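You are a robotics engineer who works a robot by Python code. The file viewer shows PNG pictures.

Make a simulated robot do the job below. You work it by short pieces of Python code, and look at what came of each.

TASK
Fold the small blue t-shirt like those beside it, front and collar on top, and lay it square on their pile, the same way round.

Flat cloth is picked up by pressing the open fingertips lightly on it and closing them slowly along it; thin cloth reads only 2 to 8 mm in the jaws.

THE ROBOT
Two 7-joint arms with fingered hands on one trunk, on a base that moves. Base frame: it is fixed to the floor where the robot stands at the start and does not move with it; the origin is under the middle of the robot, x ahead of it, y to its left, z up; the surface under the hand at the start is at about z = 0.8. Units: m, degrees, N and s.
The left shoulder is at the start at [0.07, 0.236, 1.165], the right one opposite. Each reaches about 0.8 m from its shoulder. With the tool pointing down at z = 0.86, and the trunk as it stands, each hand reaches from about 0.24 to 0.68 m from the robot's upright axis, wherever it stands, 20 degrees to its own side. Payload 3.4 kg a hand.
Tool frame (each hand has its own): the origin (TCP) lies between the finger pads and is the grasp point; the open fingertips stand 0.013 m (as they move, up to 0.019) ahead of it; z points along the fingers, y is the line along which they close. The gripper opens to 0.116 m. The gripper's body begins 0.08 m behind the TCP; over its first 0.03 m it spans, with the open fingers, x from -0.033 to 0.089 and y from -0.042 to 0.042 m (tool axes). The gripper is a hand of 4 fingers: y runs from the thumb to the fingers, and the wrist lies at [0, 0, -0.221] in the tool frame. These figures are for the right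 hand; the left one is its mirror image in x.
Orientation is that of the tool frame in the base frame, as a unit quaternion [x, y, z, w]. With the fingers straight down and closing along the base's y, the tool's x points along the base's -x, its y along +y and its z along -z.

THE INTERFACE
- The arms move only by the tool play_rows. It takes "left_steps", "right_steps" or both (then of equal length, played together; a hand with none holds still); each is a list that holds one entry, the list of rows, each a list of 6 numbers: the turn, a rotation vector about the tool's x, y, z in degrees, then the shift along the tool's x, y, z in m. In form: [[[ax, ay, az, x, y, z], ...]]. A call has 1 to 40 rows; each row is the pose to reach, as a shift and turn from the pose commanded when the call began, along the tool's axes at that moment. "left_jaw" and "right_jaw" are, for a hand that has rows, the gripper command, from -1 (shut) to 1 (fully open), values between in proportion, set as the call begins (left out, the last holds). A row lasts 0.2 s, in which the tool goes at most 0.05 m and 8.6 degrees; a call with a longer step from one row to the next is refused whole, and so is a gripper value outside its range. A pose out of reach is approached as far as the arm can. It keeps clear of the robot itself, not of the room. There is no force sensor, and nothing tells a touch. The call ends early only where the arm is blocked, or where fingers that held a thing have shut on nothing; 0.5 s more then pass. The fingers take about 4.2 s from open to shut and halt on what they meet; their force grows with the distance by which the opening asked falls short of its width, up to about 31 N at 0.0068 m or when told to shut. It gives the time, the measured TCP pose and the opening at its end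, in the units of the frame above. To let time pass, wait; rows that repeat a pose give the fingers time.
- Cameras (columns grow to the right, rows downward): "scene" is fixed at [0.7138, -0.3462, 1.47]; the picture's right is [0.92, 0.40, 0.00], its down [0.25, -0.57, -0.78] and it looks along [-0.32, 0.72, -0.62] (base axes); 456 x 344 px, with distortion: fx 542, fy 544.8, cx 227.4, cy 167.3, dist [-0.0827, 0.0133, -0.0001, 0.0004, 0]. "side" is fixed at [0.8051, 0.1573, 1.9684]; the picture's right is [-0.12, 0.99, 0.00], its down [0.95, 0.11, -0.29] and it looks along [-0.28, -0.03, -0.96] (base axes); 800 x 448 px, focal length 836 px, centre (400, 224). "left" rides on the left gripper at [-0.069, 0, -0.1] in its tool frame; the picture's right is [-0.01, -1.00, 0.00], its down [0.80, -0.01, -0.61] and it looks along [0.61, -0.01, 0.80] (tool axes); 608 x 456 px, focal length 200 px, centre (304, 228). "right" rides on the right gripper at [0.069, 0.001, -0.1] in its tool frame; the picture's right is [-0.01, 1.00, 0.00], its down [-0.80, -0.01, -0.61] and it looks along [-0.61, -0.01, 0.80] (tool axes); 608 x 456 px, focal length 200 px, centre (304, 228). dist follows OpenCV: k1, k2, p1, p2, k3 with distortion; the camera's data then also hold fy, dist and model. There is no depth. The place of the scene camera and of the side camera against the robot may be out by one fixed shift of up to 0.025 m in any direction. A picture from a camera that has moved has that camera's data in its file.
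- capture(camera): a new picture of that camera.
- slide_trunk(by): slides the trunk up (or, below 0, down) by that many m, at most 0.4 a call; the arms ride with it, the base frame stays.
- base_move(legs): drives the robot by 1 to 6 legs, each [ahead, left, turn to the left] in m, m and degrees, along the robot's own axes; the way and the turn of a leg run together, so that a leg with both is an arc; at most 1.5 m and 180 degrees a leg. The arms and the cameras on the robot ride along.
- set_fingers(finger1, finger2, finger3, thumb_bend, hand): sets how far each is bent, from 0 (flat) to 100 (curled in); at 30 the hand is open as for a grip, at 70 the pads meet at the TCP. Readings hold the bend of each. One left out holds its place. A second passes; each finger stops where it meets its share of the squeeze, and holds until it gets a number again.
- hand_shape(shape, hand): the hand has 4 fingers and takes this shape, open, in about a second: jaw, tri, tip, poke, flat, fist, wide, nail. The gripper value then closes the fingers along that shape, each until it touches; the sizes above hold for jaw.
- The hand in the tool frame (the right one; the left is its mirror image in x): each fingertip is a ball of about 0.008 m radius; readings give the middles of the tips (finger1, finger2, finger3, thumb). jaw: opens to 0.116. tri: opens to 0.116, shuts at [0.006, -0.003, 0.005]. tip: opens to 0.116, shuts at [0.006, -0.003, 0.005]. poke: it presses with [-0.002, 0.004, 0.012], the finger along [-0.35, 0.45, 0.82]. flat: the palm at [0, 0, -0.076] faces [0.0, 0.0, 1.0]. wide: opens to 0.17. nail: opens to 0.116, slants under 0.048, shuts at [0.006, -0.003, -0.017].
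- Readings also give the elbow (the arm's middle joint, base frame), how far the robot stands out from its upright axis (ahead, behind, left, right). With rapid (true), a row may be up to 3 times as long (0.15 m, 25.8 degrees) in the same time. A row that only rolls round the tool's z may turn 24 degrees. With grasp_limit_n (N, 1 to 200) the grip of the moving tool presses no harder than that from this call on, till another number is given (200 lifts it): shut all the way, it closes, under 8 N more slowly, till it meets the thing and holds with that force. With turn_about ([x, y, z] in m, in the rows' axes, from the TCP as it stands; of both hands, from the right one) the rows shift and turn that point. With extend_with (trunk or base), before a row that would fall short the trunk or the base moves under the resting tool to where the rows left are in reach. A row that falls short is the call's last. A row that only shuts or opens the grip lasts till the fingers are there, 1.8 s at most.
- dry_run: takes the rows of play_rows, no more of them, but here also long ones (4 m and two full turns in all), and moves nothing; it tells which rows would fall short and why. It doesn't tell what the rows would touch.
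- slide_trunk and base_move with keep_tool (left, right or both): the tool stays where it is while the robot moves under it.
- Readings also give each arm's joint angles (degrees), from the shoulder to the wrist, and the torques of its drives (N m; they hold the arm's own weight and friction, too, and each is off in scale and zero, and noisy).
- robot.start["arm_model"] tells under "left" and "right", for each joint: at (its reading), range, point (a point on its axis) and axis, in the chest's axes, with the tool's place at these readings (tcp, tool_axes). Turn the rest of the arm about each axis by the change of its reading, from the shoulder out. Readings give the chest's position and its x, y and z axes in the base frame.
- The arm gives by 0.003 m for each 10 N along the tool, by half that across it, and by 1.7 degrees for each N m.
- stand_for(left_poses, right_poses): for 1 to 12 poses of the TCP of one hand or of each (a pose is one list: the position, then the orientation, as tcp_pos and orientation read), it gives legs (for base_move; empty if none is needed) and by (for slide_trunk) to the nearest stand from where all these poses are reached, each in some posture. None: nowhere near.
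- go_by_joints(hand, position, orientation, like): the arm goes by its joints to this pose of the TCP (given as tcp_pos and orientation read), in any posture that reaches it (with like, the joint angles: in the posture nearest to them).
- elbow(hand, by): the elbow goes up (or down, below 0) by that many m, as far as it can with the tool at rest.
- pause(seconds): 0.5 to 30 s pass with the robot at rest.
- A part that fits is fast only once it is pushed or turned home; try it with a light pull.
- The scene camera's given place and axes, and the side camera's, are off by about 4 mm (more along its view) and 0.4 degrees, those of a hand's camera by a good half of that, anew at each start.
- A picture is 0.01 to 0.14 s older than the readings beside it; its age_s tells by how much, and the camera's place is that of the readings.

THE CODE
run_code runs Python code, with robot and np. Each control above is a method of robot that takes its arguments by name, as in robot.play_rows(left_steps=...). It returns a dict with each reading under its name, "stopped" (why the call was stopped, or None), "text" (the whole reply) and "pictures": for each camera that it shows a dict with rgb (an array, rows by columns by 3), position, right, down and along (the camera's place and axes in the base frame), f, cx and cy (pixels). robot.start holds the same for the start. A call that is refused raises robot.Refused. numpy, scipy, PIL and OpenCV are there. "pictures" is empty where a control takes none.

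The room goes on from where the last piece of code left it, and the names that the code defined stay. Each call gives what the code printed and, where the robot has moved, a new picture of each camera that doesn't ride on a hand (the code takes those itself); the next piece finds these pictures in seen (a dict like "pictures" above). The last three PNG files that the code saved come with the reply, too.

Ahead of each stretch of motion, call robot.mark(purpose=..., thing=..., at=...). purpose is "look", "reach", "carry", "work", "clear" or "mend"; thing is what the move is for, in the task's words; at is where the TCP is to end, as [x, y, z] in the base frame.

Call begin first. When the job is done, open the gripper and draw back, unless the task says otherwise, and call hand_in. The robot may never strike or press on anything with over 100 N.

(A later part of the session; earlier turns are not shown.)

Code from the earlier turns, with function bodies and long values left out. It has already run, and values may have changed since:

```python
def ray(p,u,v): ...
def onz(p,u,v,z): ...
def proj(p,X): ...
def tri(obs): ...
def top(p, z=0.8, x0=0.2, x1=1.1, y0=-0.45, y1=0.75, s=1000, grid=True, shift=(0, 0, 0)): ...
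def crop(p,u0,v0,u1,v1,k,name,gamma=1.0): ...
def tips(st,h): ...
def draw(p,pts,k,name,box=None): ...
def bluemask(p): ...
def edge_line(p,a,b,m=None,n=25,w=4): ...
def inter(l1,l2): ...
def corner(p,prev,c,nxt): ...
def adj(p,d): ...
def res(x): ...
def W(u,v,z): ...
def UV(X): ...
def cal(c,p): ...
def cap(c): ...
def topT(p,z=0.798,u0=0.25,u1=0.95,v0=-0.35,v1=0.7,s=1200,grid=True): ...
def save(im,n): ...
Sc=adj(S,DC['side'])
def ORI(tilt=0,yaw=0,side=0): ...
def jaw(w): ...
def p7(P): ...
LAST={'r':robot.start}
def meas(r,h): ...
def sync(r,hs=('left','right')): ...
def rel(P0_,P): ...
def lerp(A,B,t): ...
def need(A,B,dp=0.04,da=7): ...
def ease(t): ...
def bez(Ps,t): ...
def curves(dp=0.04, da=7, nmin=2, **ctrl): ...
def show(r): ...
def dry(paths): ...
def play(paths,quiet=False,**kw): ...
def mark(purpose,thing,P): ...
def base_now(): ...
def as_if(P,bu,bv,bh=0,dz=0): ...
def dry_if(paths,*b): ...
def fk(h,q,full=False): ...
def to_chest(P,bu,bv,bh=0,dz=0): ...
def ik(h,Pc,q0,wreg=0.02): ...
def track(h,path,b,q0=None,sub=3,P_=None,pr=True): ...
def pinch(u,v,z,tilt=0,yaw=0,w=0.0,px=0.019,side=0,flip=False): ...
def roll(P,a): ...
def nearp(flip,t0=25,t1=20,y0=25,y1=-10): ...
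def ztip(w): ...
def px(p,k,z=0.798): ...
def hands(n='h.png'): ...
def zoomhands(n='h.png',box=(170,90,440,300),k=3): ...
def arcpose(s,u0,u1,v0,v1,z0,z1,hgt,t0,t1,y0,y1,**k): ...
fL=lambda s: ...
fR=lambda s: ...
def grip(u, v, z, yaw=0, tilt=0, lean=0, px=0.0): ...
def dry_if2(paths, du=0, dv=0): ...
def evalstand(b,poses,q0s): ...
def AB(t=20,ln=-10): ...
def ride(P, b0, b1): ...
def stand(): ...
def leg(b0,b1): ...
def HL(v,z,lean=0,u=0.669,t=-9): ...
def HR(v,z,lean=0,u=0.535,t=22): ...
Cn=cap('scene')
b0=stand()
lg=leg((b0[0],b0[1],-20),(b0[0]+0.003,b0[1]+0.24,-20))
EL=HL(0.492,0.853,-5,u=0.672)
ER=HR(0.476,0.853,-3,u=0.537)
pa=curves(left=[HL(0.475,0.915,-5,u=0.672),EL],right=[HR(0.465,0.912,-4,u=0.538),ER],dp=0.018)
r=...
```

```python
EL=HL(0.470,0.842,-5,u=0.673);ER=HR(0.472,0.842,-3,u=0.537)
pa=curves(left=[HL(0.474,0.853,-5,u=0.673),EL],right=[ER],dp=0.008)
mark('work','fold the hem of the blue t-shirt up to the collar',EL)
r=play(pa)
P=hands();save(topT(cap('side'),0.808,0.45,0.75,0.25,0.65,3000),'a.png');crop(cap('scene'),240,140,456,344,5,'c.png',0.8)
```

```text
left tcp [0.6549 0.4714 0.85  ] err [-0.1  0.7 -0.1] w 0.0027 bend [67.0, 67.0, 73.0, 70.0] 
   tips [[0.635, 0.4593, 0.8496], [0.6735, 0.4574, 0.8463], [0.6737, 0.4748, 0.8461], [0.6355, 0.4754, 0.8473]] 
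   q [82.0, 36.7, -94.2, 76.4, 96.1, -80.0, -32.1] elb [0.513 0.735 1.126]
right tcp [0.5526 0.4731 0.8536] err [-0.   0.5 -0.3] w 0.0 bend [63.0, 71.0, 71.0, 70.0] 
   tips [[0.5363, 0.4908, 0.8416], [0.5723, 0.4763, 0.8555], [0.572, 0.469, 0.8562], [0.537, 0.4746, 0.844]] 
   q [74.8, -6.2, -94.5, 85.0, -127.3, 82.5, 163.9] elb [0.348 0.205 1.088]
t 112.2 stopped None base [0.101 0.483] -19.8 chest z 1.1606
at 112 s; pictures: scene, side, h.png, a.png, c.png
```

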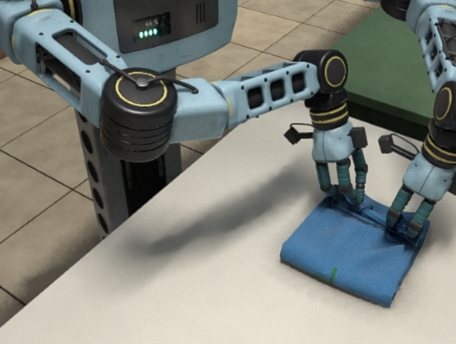

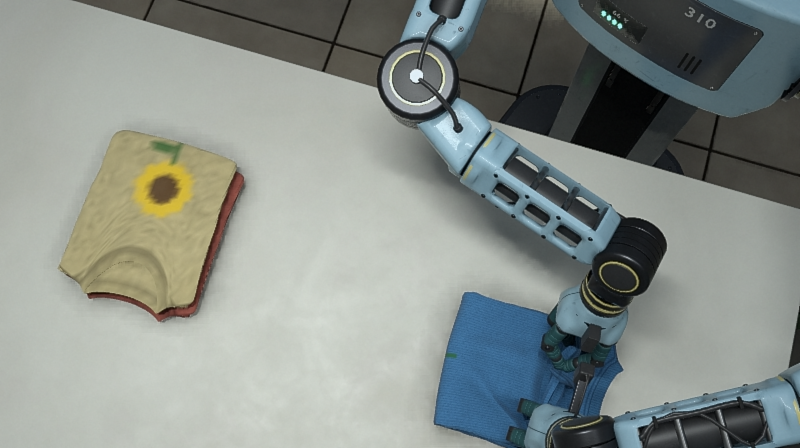

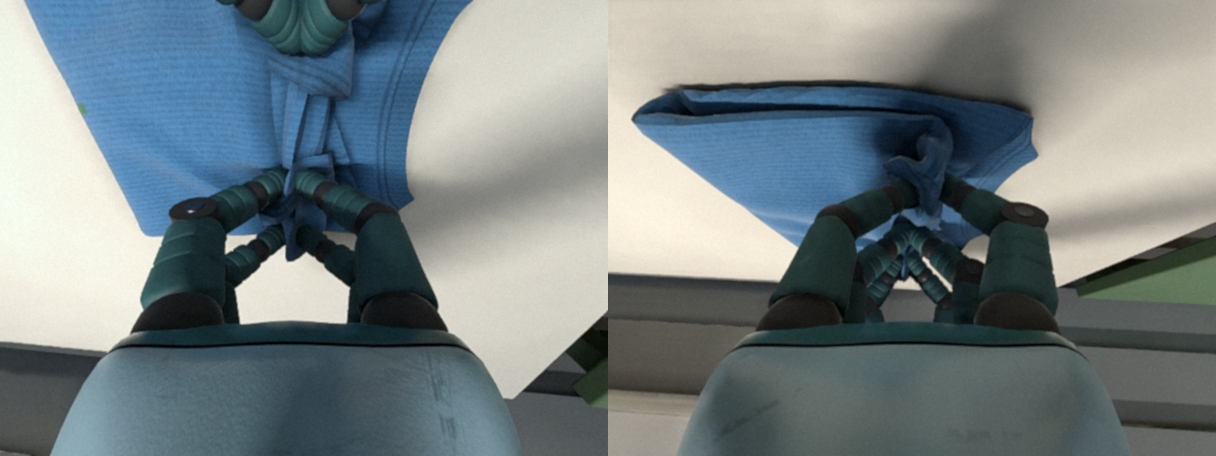

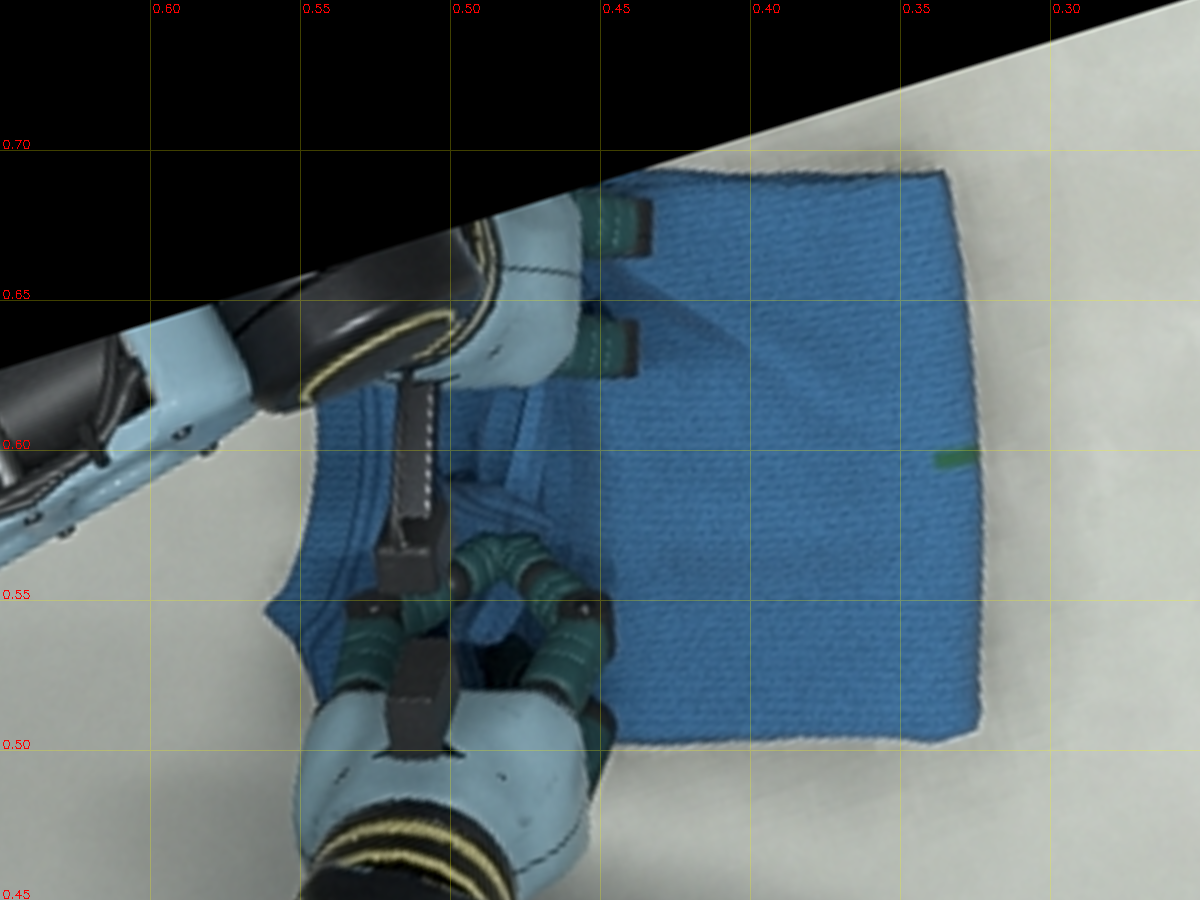

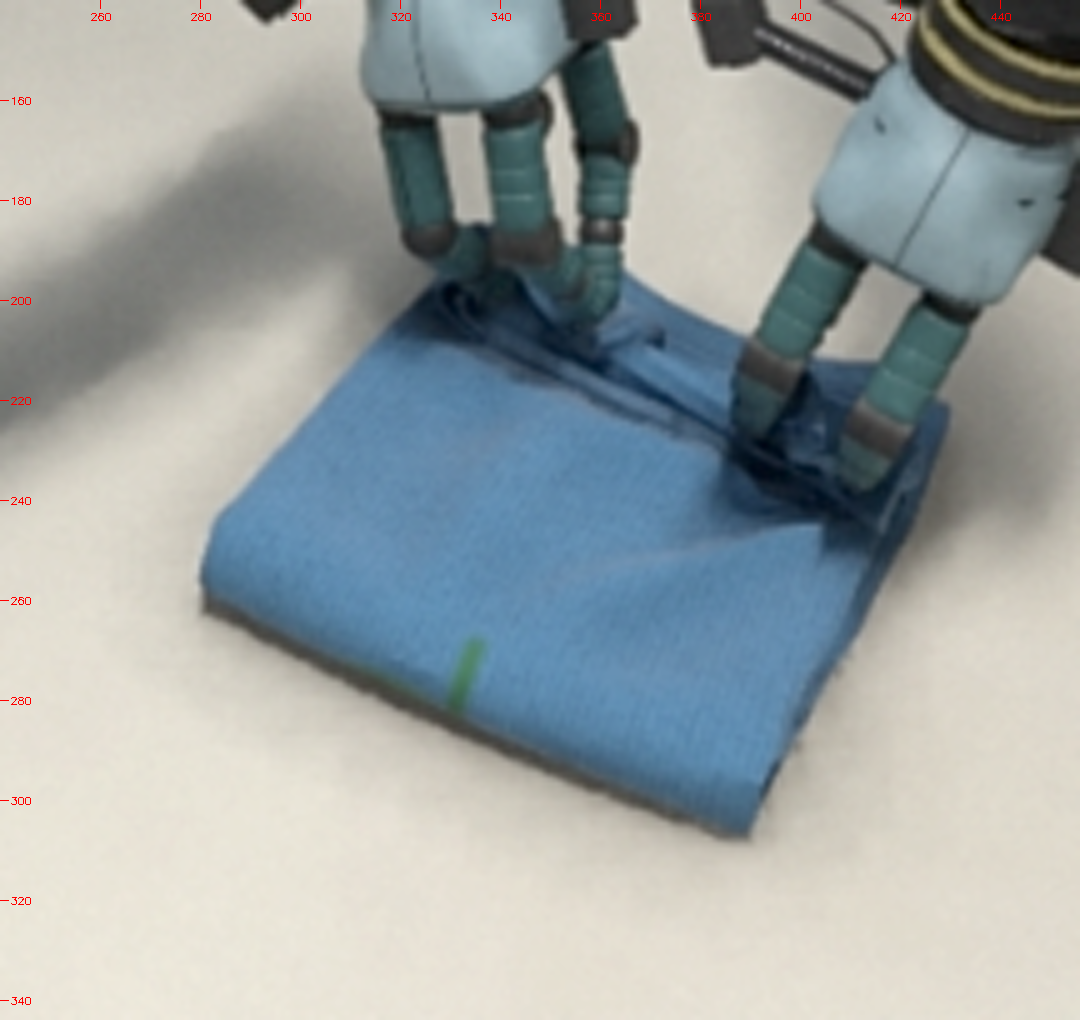

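```python
w4=0.05
pa=curves(left=[HL(0.494,0.842,-6,u=0.673)],right=[HR(0.485,0.840,-3,u=0.537)],dp=0.01)
fs=[0,0.02,0.05,0.1,0.18,0.3,0.45,0.62,0.78,0.9,1.0]
pb=dict(left=[HL(0.494+0.058*f,0.842+0.002*f,-6+6*f,u=0.673) for f in fs],right=[HR(0.485+0.058*f,0.840+0.002*f,-3+4*f,u=0.537) for f in fs])
r=dry({h:pa[h]+pb[h] for h in pa})
if 'every row' in r['text']:
    mark('work','lay the hem of the blue t-shirt down',pa['left'][-1])
    r=play(pa,quiet=True)
    mark('clear','hem of the blue t-shirt',pb['left'][-1])
    r=play(pb,left_jaw=jaw(w4),right_jaw=jaw(w4))
    P=hands();save(topT(cap('side'),0.808,0.45,0.75,0.25,0.65,3000),'a.png');crop(cap('scene'),240,140,456,344,5,'c.png',0.8)
```

```text
every row is in reach
left fingertips at the last pose, as now bent (base frame): [[0.724, 0.414, 0.85], [0.761, 0.405, 0.847], [0.765, 0.422, 0.848], [0.727, 0.429, 0.85]]
right fingertips at the last pose, as now bent (base frame): [[0.631, 0.453, 0.843], [0.664, 0.432, 0.855], [0.662, 0.423, 0.856], [0.629, 0.437, 0.844]]
left tcp [0.6544 0.5524 0.8517] err [-0.6  0.4 -0.4] w 0.0502 bend [52.0, 53.0, 53.0, 53.0] 
   tips [[0.6354, 0.5195, 0.8502], [0.6728, 0.5184, 0.8435], [0.6721, 0.5847, 0.8438], [0.6349, 0.585, 0.8501]] 
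   q [82.4, 47.7, -94.6, 84.0, 93.4, -84.1, -34.5] elb [0.498 0.786 1.131]
right tcp [0.5524 0.5431 0.8537] err [-0.3  0.3 -0.2] w 0.0502 bend [53.0, 53.0, 53.0, 53.0] 
   tips [[0.5368, 0.5765, 0.8424], [0.5722, 0.576, 0.8567], [0.5718, 0.5101, 0.8557], [0.537, 0.5105, 0.8409]] 
   q [72.5, -17.4, -93.4, 73.8, -127.8, 80.1, 164.8] elb [0.348 0.259 1.083]
t 116.5 stopped None base [0.101 0.483] -19.8 chest z 1.1606
at 117 s; pictures: scene, side, h.png, a.png, c.png
```

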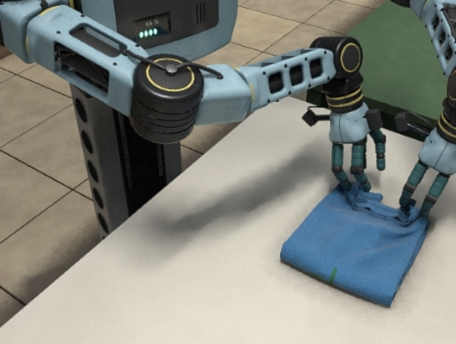

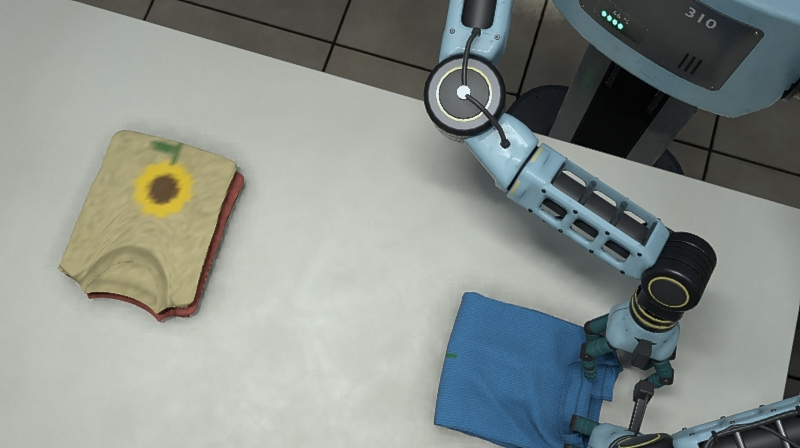

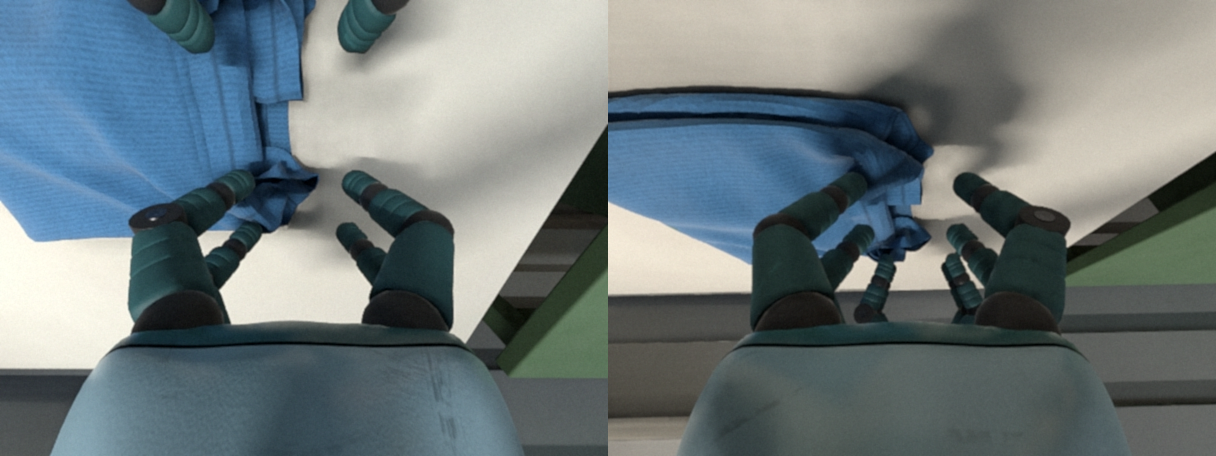

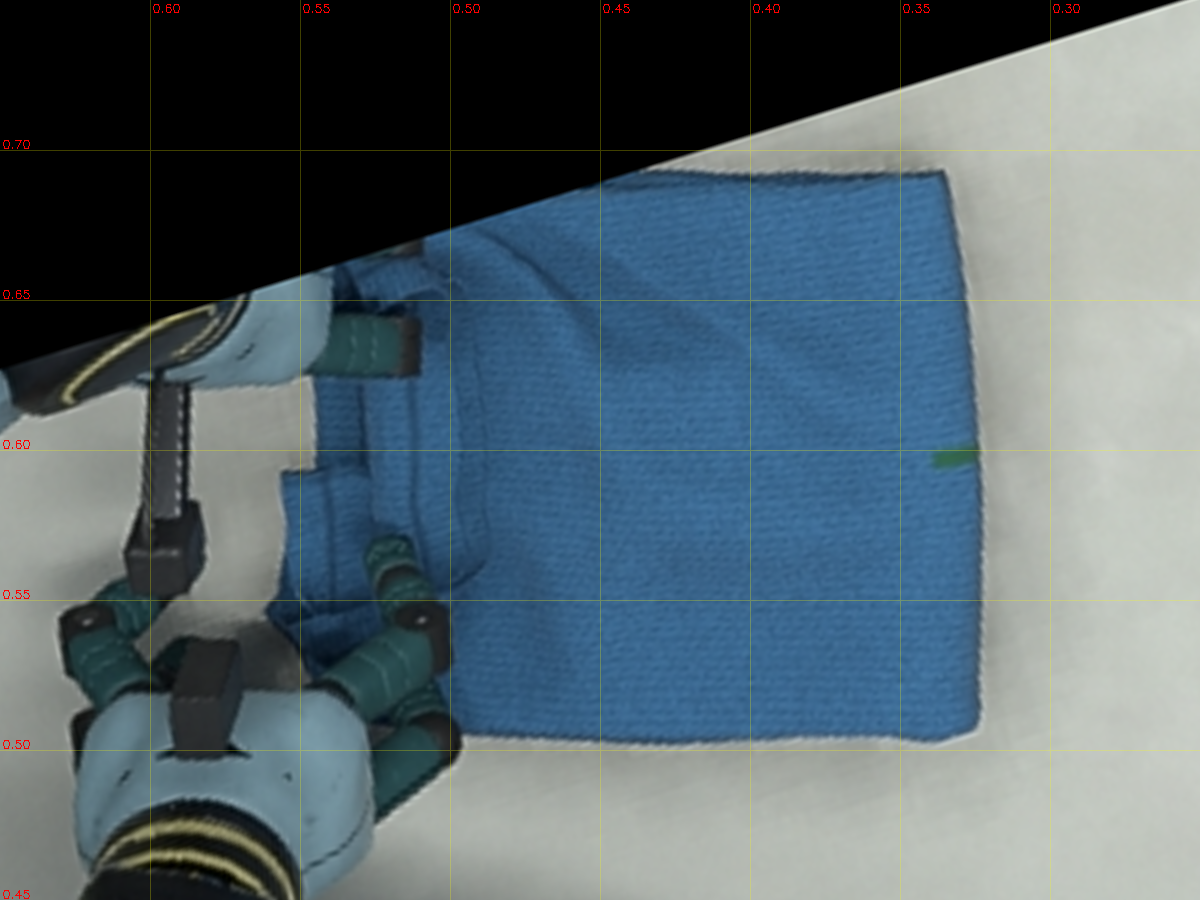

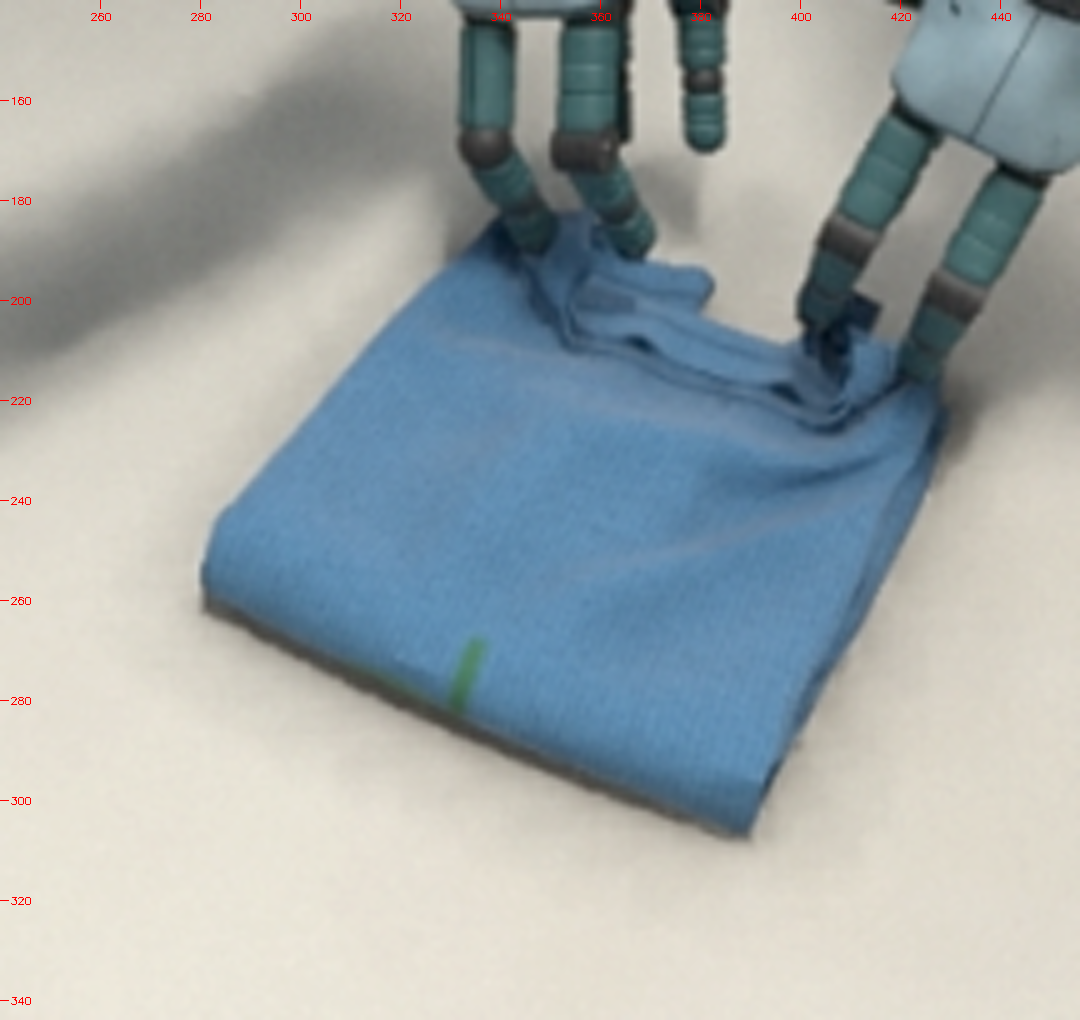

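```python
Sn=cap('side')
yl=[(114,133),(237,163),(194,304),(58,268)]
for n_,uv,z in [('fold R',(108,145),0.824),('fold L',(236,166),0.824),('shoulder L',(195,300),0.826),('shoulder R',(58.5,267),0.826),('tip L',(157.5,313),0.825),('tip R',(86,292.5),0.825),('fold mid',(180,143),0.824),('red fold L',(244,177),0.81),('red sh L',(197,312),0.81)]:
    print(n_,UV(onz(Sn,*uv,z)).round(3))
def GLf(v,z,lean=8,t=-8): return grip(0.677,v,z,-180,t,lean,0.019)
def GRf(v,z,lean=8,t=9): return grip(0.519,v,z,0,t,lean,0.019)
seq=dict(left=[GLf(0.5,0.89,3),GLf(0.345,0.86),GLf(0.345,0.81),GLf(0.36,0.95,0),GLf(0.38,1.09,0)],right=[GRf(0.5,0.89,3,18),GRf(0.335,0.86),GRf(0.335,0.81),GRf(0.35,0.95,0),GRf(0.37,1.09,0)])
r=dry(seq)
s2={h:seq[h][1:] for h in seq}
for dv in(-0.05,-0.08): dry_if2(s2,0,dv)
```

```text
fold R [ 0.456 -0.233  0.824]
fold L [ 0.431 -0.044  0.824]
shoulder L [ 0.633 -0.028  0.826]
shoulder R [ 0.646 -0.227  0.826]
tip L [ 0.665 -0.071  0.825]
tip R [ 0.668 -0.176  0.825]
fold mid [ 0.422 -0.134  0.824]
red fold L [ 0.439 -0.031  0.81 ]
red sh L [ 0.646 -0.024  0.81 ]
left hand would fall short: row 3 (row 3: the arm is stretched; short by 0.041 m and 0.0 degrees; another posture of the arm reaches the last pose; with extend_with the robot looks for a place from which the rows are in reach)
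left fingertips at the last pose, as now bent (base frame): [[0.692, 0.223, 1.095], [0.729, 0.216, 1.09], [0.741, 0.281, 1.09], [0.704, 0.288, 1.095]]
right fingertips at the last pose, as now bent (base frame): [[0.584, 0.301, 1.09], [0.621, 0.294, 1.096], [0.609, 0.229, 1.096], [0.572, 0.236, 1.09]]
0 -0.05 every row is in reach

0 -0.08 every row is in reach
at 117 s; pictures: scene, side
```

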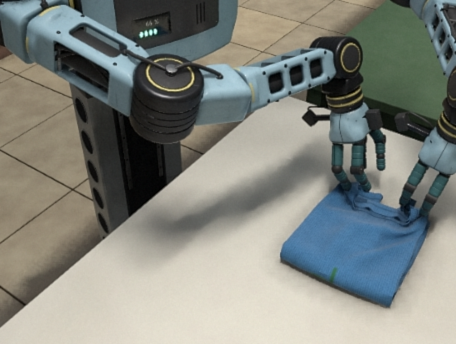

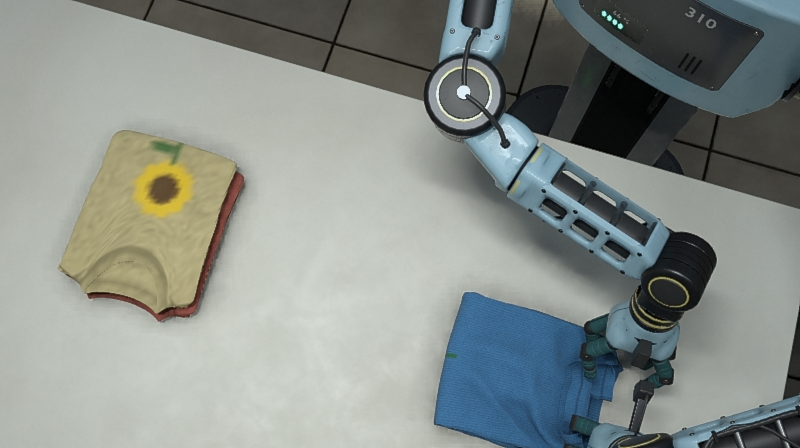

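```python
EL=GLf(0.432,0.872);ER=GRf(0.422,0.872)
pa=curves(left=[HL(0.553,0.89,2,u=0.674),GLf(0.50,0.895,5),EL],right=[HR(0.54,0.89,2,u=0.533,t=20),GRf(0.49,0.895,5,13),ER],dp=0.03)
r=dry(pa)
if 'every row' in r['text']:
    mark('reach','fold of the blue t-shirt',GLf(0.347,0.872))
    r=play(pa,quiet=True,left_jaw=jaw(0.042),right_jaw=jaw(0.036))
    b0=stand();lg=leg((b0[0],b0[1],-20),(b0[0],b0[1]-0.085,-20))
    r=robot.base_move(legs=[lg]);LAST['r']=r;sync(r);show(r)
    P=hands();save(topT(cap('side'),0.812,0.45,0.75,0.25,0.65,3000),'a.png');crop(cap('scene'),240,140,456,344,5,'c.png',0.8)
```

```text
every row is in reach
left fingertips at the last pose, as now bent (base frame): [[0.702, 0.274, 0.873], [0.739, 0.268, 0.868], [0.751, 0.332, 0.877], [0.714, 0.338, 0.882]]
right fingertips at the last pose, as now bent (base frame): [[0.594, 0.351, 0.877], [0.631, 0.343, 0.883], [0.619, 0.279, 0.873], [0.582, 0.287, 0.868]]
left tcp [0.6585 0.3473 0.8798] err [0. 0. 0.] w 0.0421 bend [56.0, 56.0, 56.0, 55.0] 
   tips [[0.6389, 0.3191, 0.874], [0.6763, 0.3198, 0.8687], [0.6768, 0.3771, 0.8764], [0.6393, 0.3764, 0.8823]] 
   q [86.0, 19.7, -95.1, 61.4, 92.9, -93.1, -27.7] elb [0.518 0.569 1.139]
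right tcp [0.537  0.3372 0.8801] err [0. 0. 0.] w 0.0359 bend [58.0, 58.0, 58.0, 57.0] 
   tips [[0.519, 0.3639, 0.8755], [0.5567, 0.3626, 0.8829], [0.556, 0.3117, 0.8743], [0.5187, 0.312, 0.8702]] 
   q [71.9, 8.0, -82.2, 91.3, -112.5, 84.0, 151.7] elb [0.329 0.055 1.078]
t 120.6 stopped None base [0.1 0.4] -19.8 chest z 1.1601
at 121 s; pictures: scene, side, h.png, a.png, c.png
```

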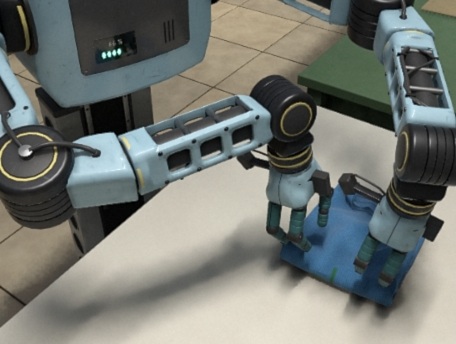

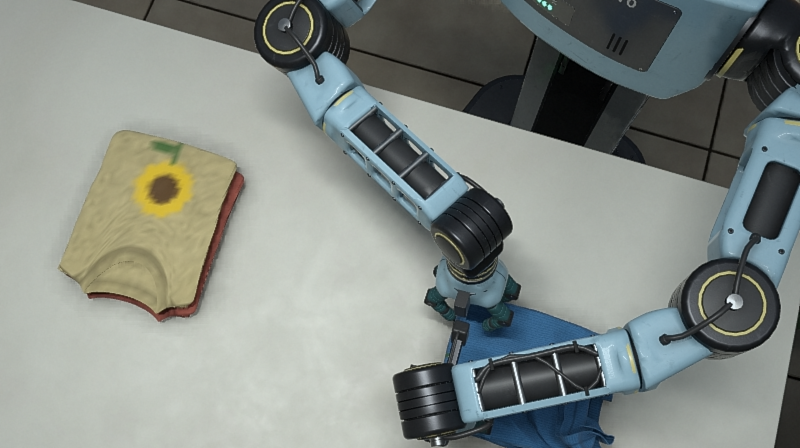

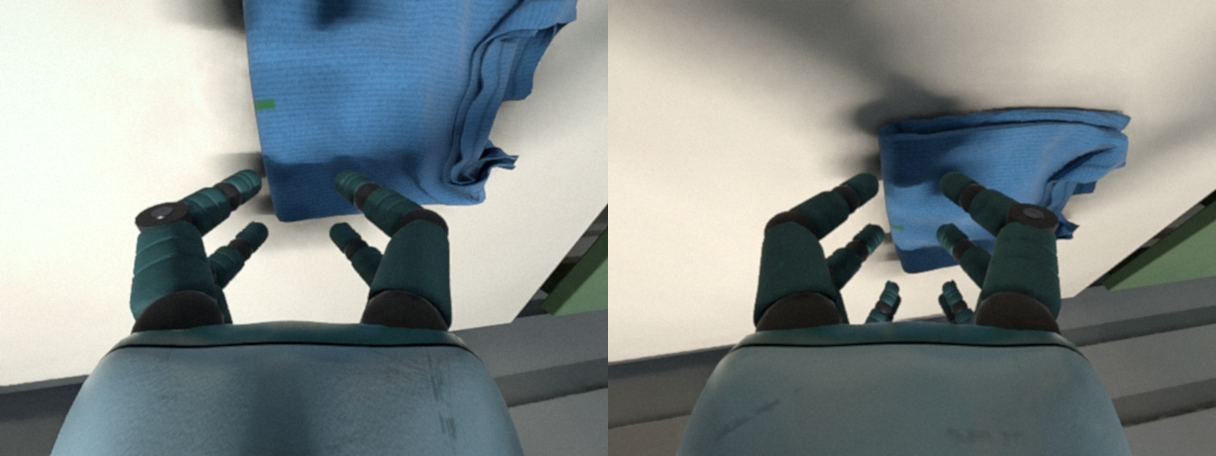

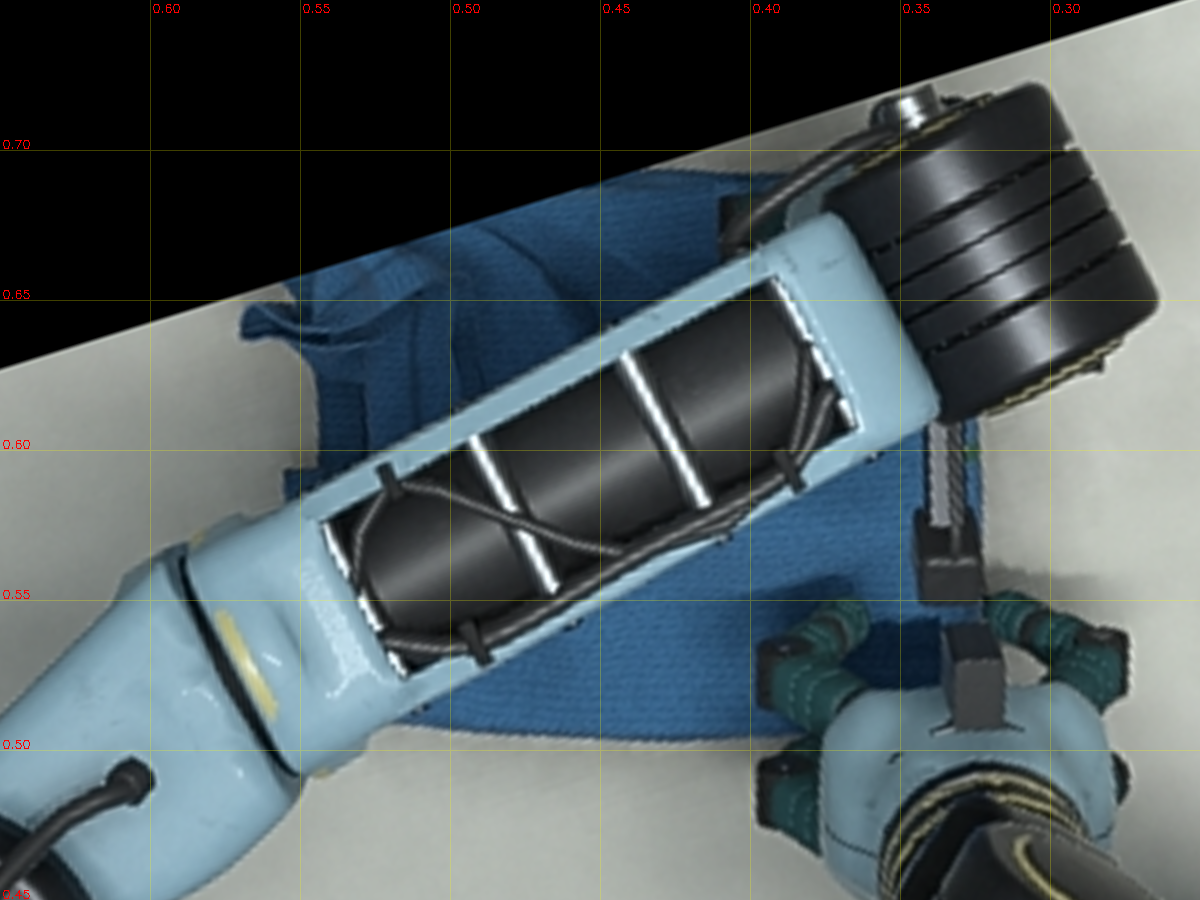

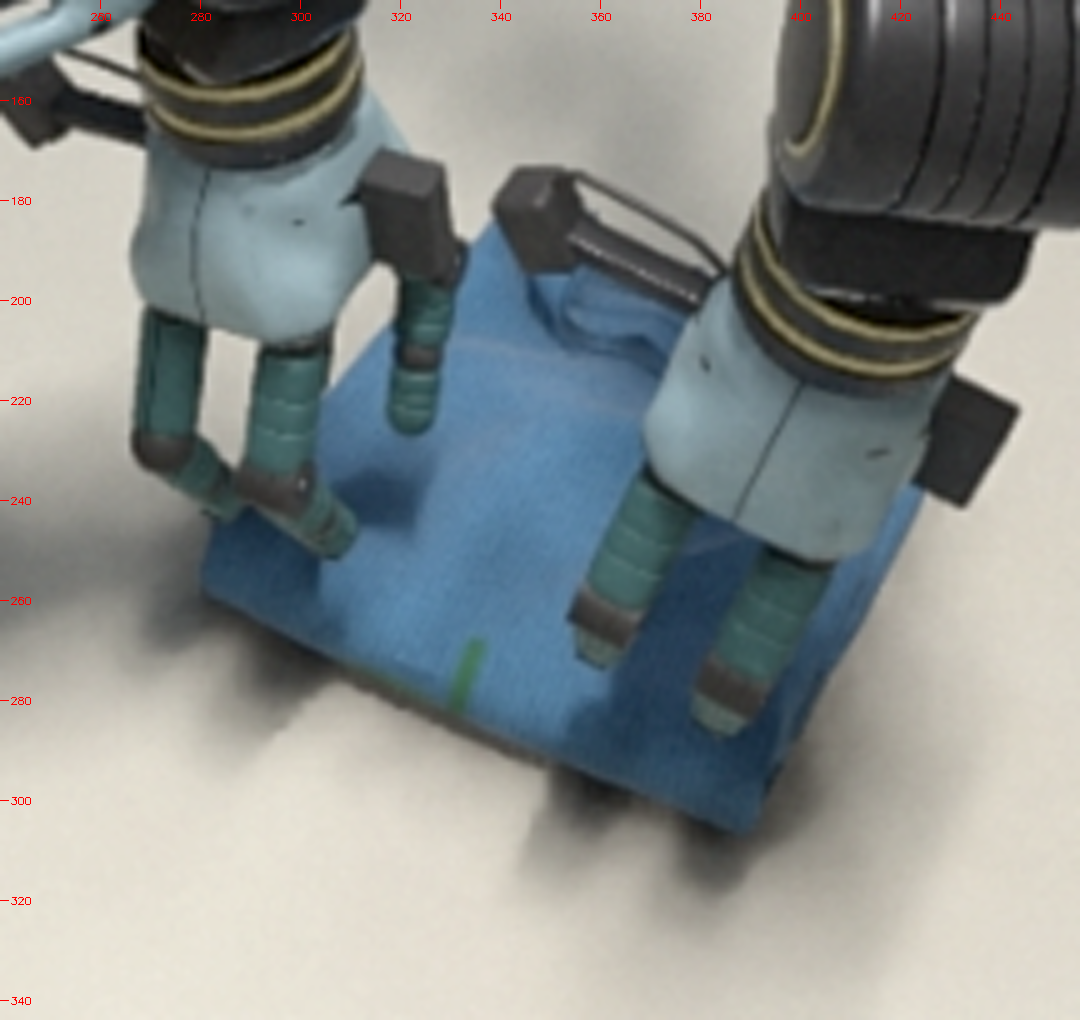

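```python
for uv in[(247,50),(256,105),(263,165),(275,212)]: print('L',UV(onz(P['left'],*uv,0.812)).round(3))
for uv in[(271,133),(274,180),(282,228),(294,265)]: print('R',UV(onz(P['right'],*uv,0.812)).round(3))
X,e=tri([(P['left'],274,104),(P['right'],294,228),(cap('scene'),335.5,268)]);print('stem end',UV(X).round(3),e)
EL=GLf(0.349,0.8105);ER=GRf(0.337,0.8105)
pa=curves(left=[EL],right=[ER],dp=0.013)
mark('reach','fold of the blue t-shirt',EL)
r=play(pa)
P=zoomhands();crop(cap('scene'),240,140,456,344,5,'c.png',0.8)
```

```text
L [0.567 0.318 0.812]
L [0.598 0.321 0.812]
L [0.641 0.322 0.812]
L [0.684 0.329 0.812]
R [0.512 0.322 0.812]
R [0.553 0.319 0.812]
R [0.615 0.321 0.812]
R [0.692 0.331 0.812]
stem end [0.598 0.334 0.831] [array([0.6, 0.7]), array([0.6, 0.7]), array([-0.9,  0.4])]
left tcp [0.6582 0.3467 0.8204] err [-0.7 -1.2  2.2] w 0.0421 bend [56.0, 56.0, 56.0, 55.0] 
   tips [[0.6387, 0.3185, 0.8144], [0.6763, 0.3194, 0.8097], [0.6765, 0.3766, 0.8172], [0.6389, 0.3758, 0.8229]] 
   q [79.7, 17.1, -96.1, 56.1, 89.5, -87.6, -30.0] elb [0.513 0.557 1.109]
right tcp [0.537  0.3351 0.8209] err [ 0.  -0.8  2.4] w 0.0362 bend [58.0, 58.0, 58.0, 57.0] 
   tips [[0.5189, 0.3619, 0.8167], [0.5566, 0.3605, 0.8238], [0.556, 0.3097, 0.8147], [0.5187, 0.3113, 0.8098]] 
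   q [66.7, 7.8, -86.2, 87.0, -116.6, 77.7, 149.5] elb [0.321 0.059 1.054]
t 122.1 stopped None base [0.1 0.4] -19.8 chest z 1.1604
at 122 s; pictures: scene, side, h.png, c.png
```

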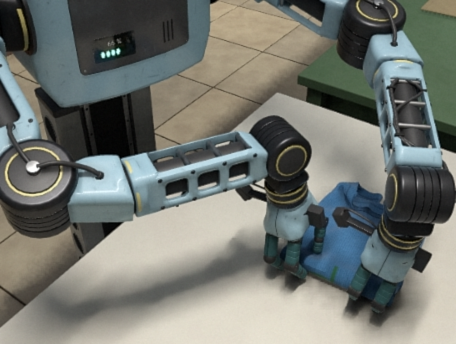

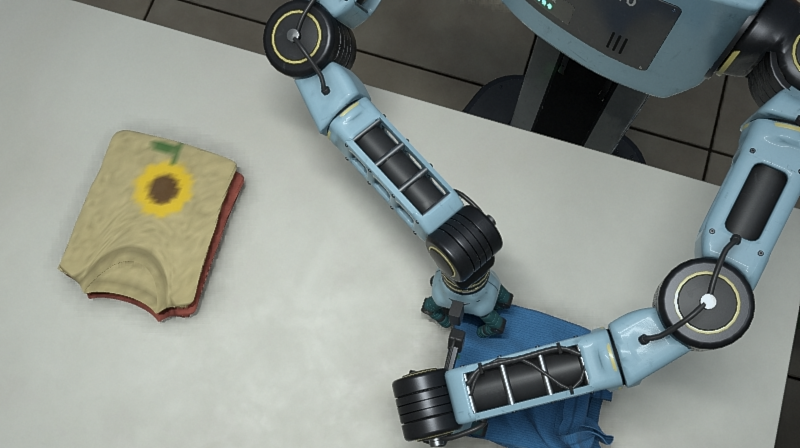

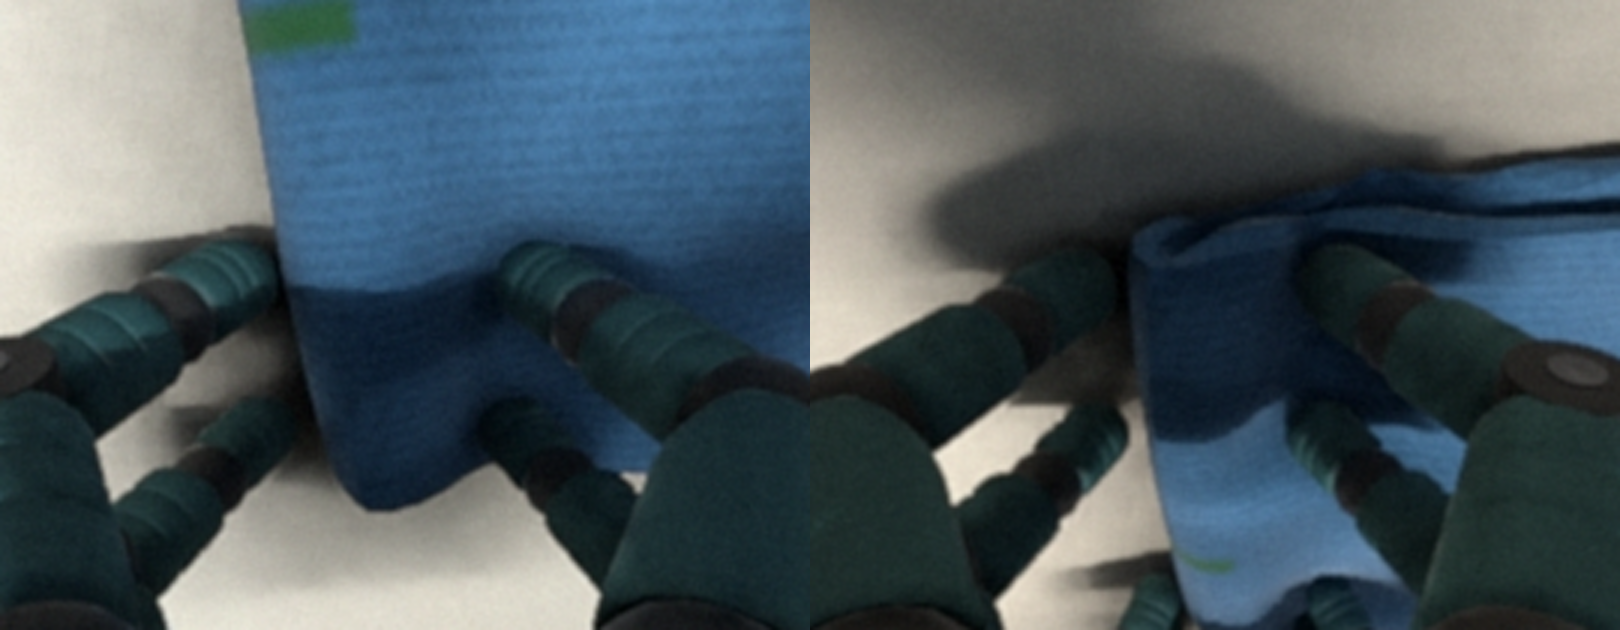

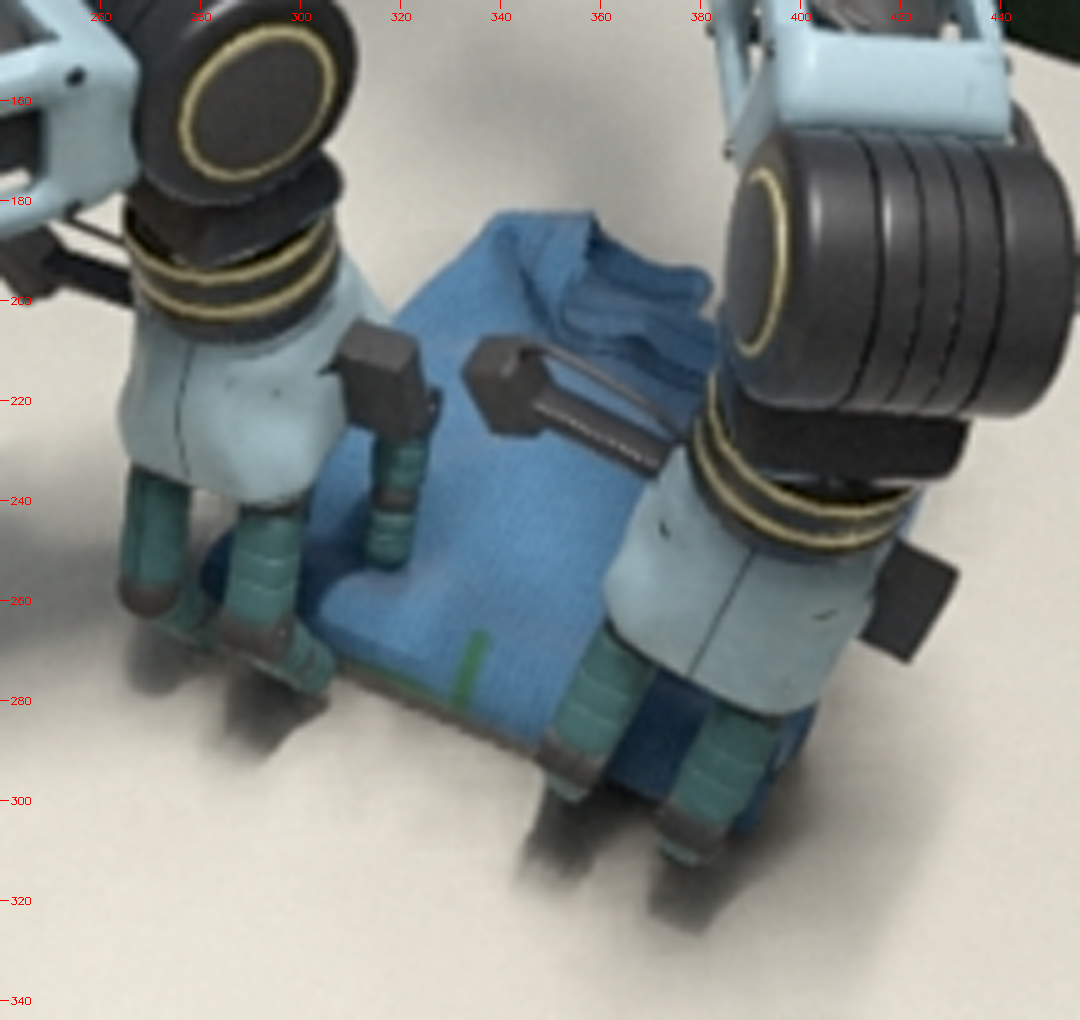

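```python
n=8
pa=dict(left=[GLf(0.349+0.010*min(1,(i+1)/7),0.8105+0.001*(i+1)/n) for i in range(n)],right=[GRf(0.337+0.009*min(1,(i+1)/6),0.8105+0.001*(i+1)/n) for i in range(n)])
mark('work','pinch the fold of the blue t-shirt',pa['left'][-1])
r=play(pa,left_jaw=-1,right_jaw=-1)
print(r['left_fingertips'],r['right_fingertips'])
P=zoomhands();crop(cap('scene'),240,140,456,344,5,'c.png',0.8)
```

```text
left tcp [0.6583 0.3569 0.8205] err [-0.6 -1.   1.3] w 0.0062 bend [67.0, 70.0, 68.0, 70.0] 
   tips [[0.6391, 0.3455, 0.8164], [0.6773, 0.3489, 0.8144], [0.6772, 0.3699, 0.8193], [0.6397, 0.3648, 0.8195]] 
   q [79.7, 19.2, -96.0, 58.3, 89.3, -87.7, -29.9] elb [0.514 0.568 1.109]
right tcp [0.5368 0.3448 0.8226] err [-0.2 -0.   3.1] w 0.0022 bend [66.0, 67.0, 70.0, 72.0] 
   tips [[0.5194, 0.3594, 0.8182], [0.5567, 0.3561, 0.8214], [0.5564, 0.3375, 0.8193], [0.5203, 0.341, 0.8156]] 
   q [66.7, 6.4, -86.1, 86.2, -116.7, 77.8, 150.1] elb [0.322 0.066 1.053]
t 124.4 stopped None base [0.1 0.4] -19.8 chest z 1.1602
[[-0.0187, 0.0119, 0.0051], [0.0195, 0.0088, 0.0023], [0.0191, -0.0126, 0.0004], [-0.0182, -0.0077, 0.0046]] [[0.0181, 0.0138, 0.0037], [-0.0193, 0.0109, 0.0059], [-0.019, -0.0078, 0.0052], [0.0173, -0.0048, 0.0037]]
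at 125 s; pictures: scene, side, h.png, c.png
```

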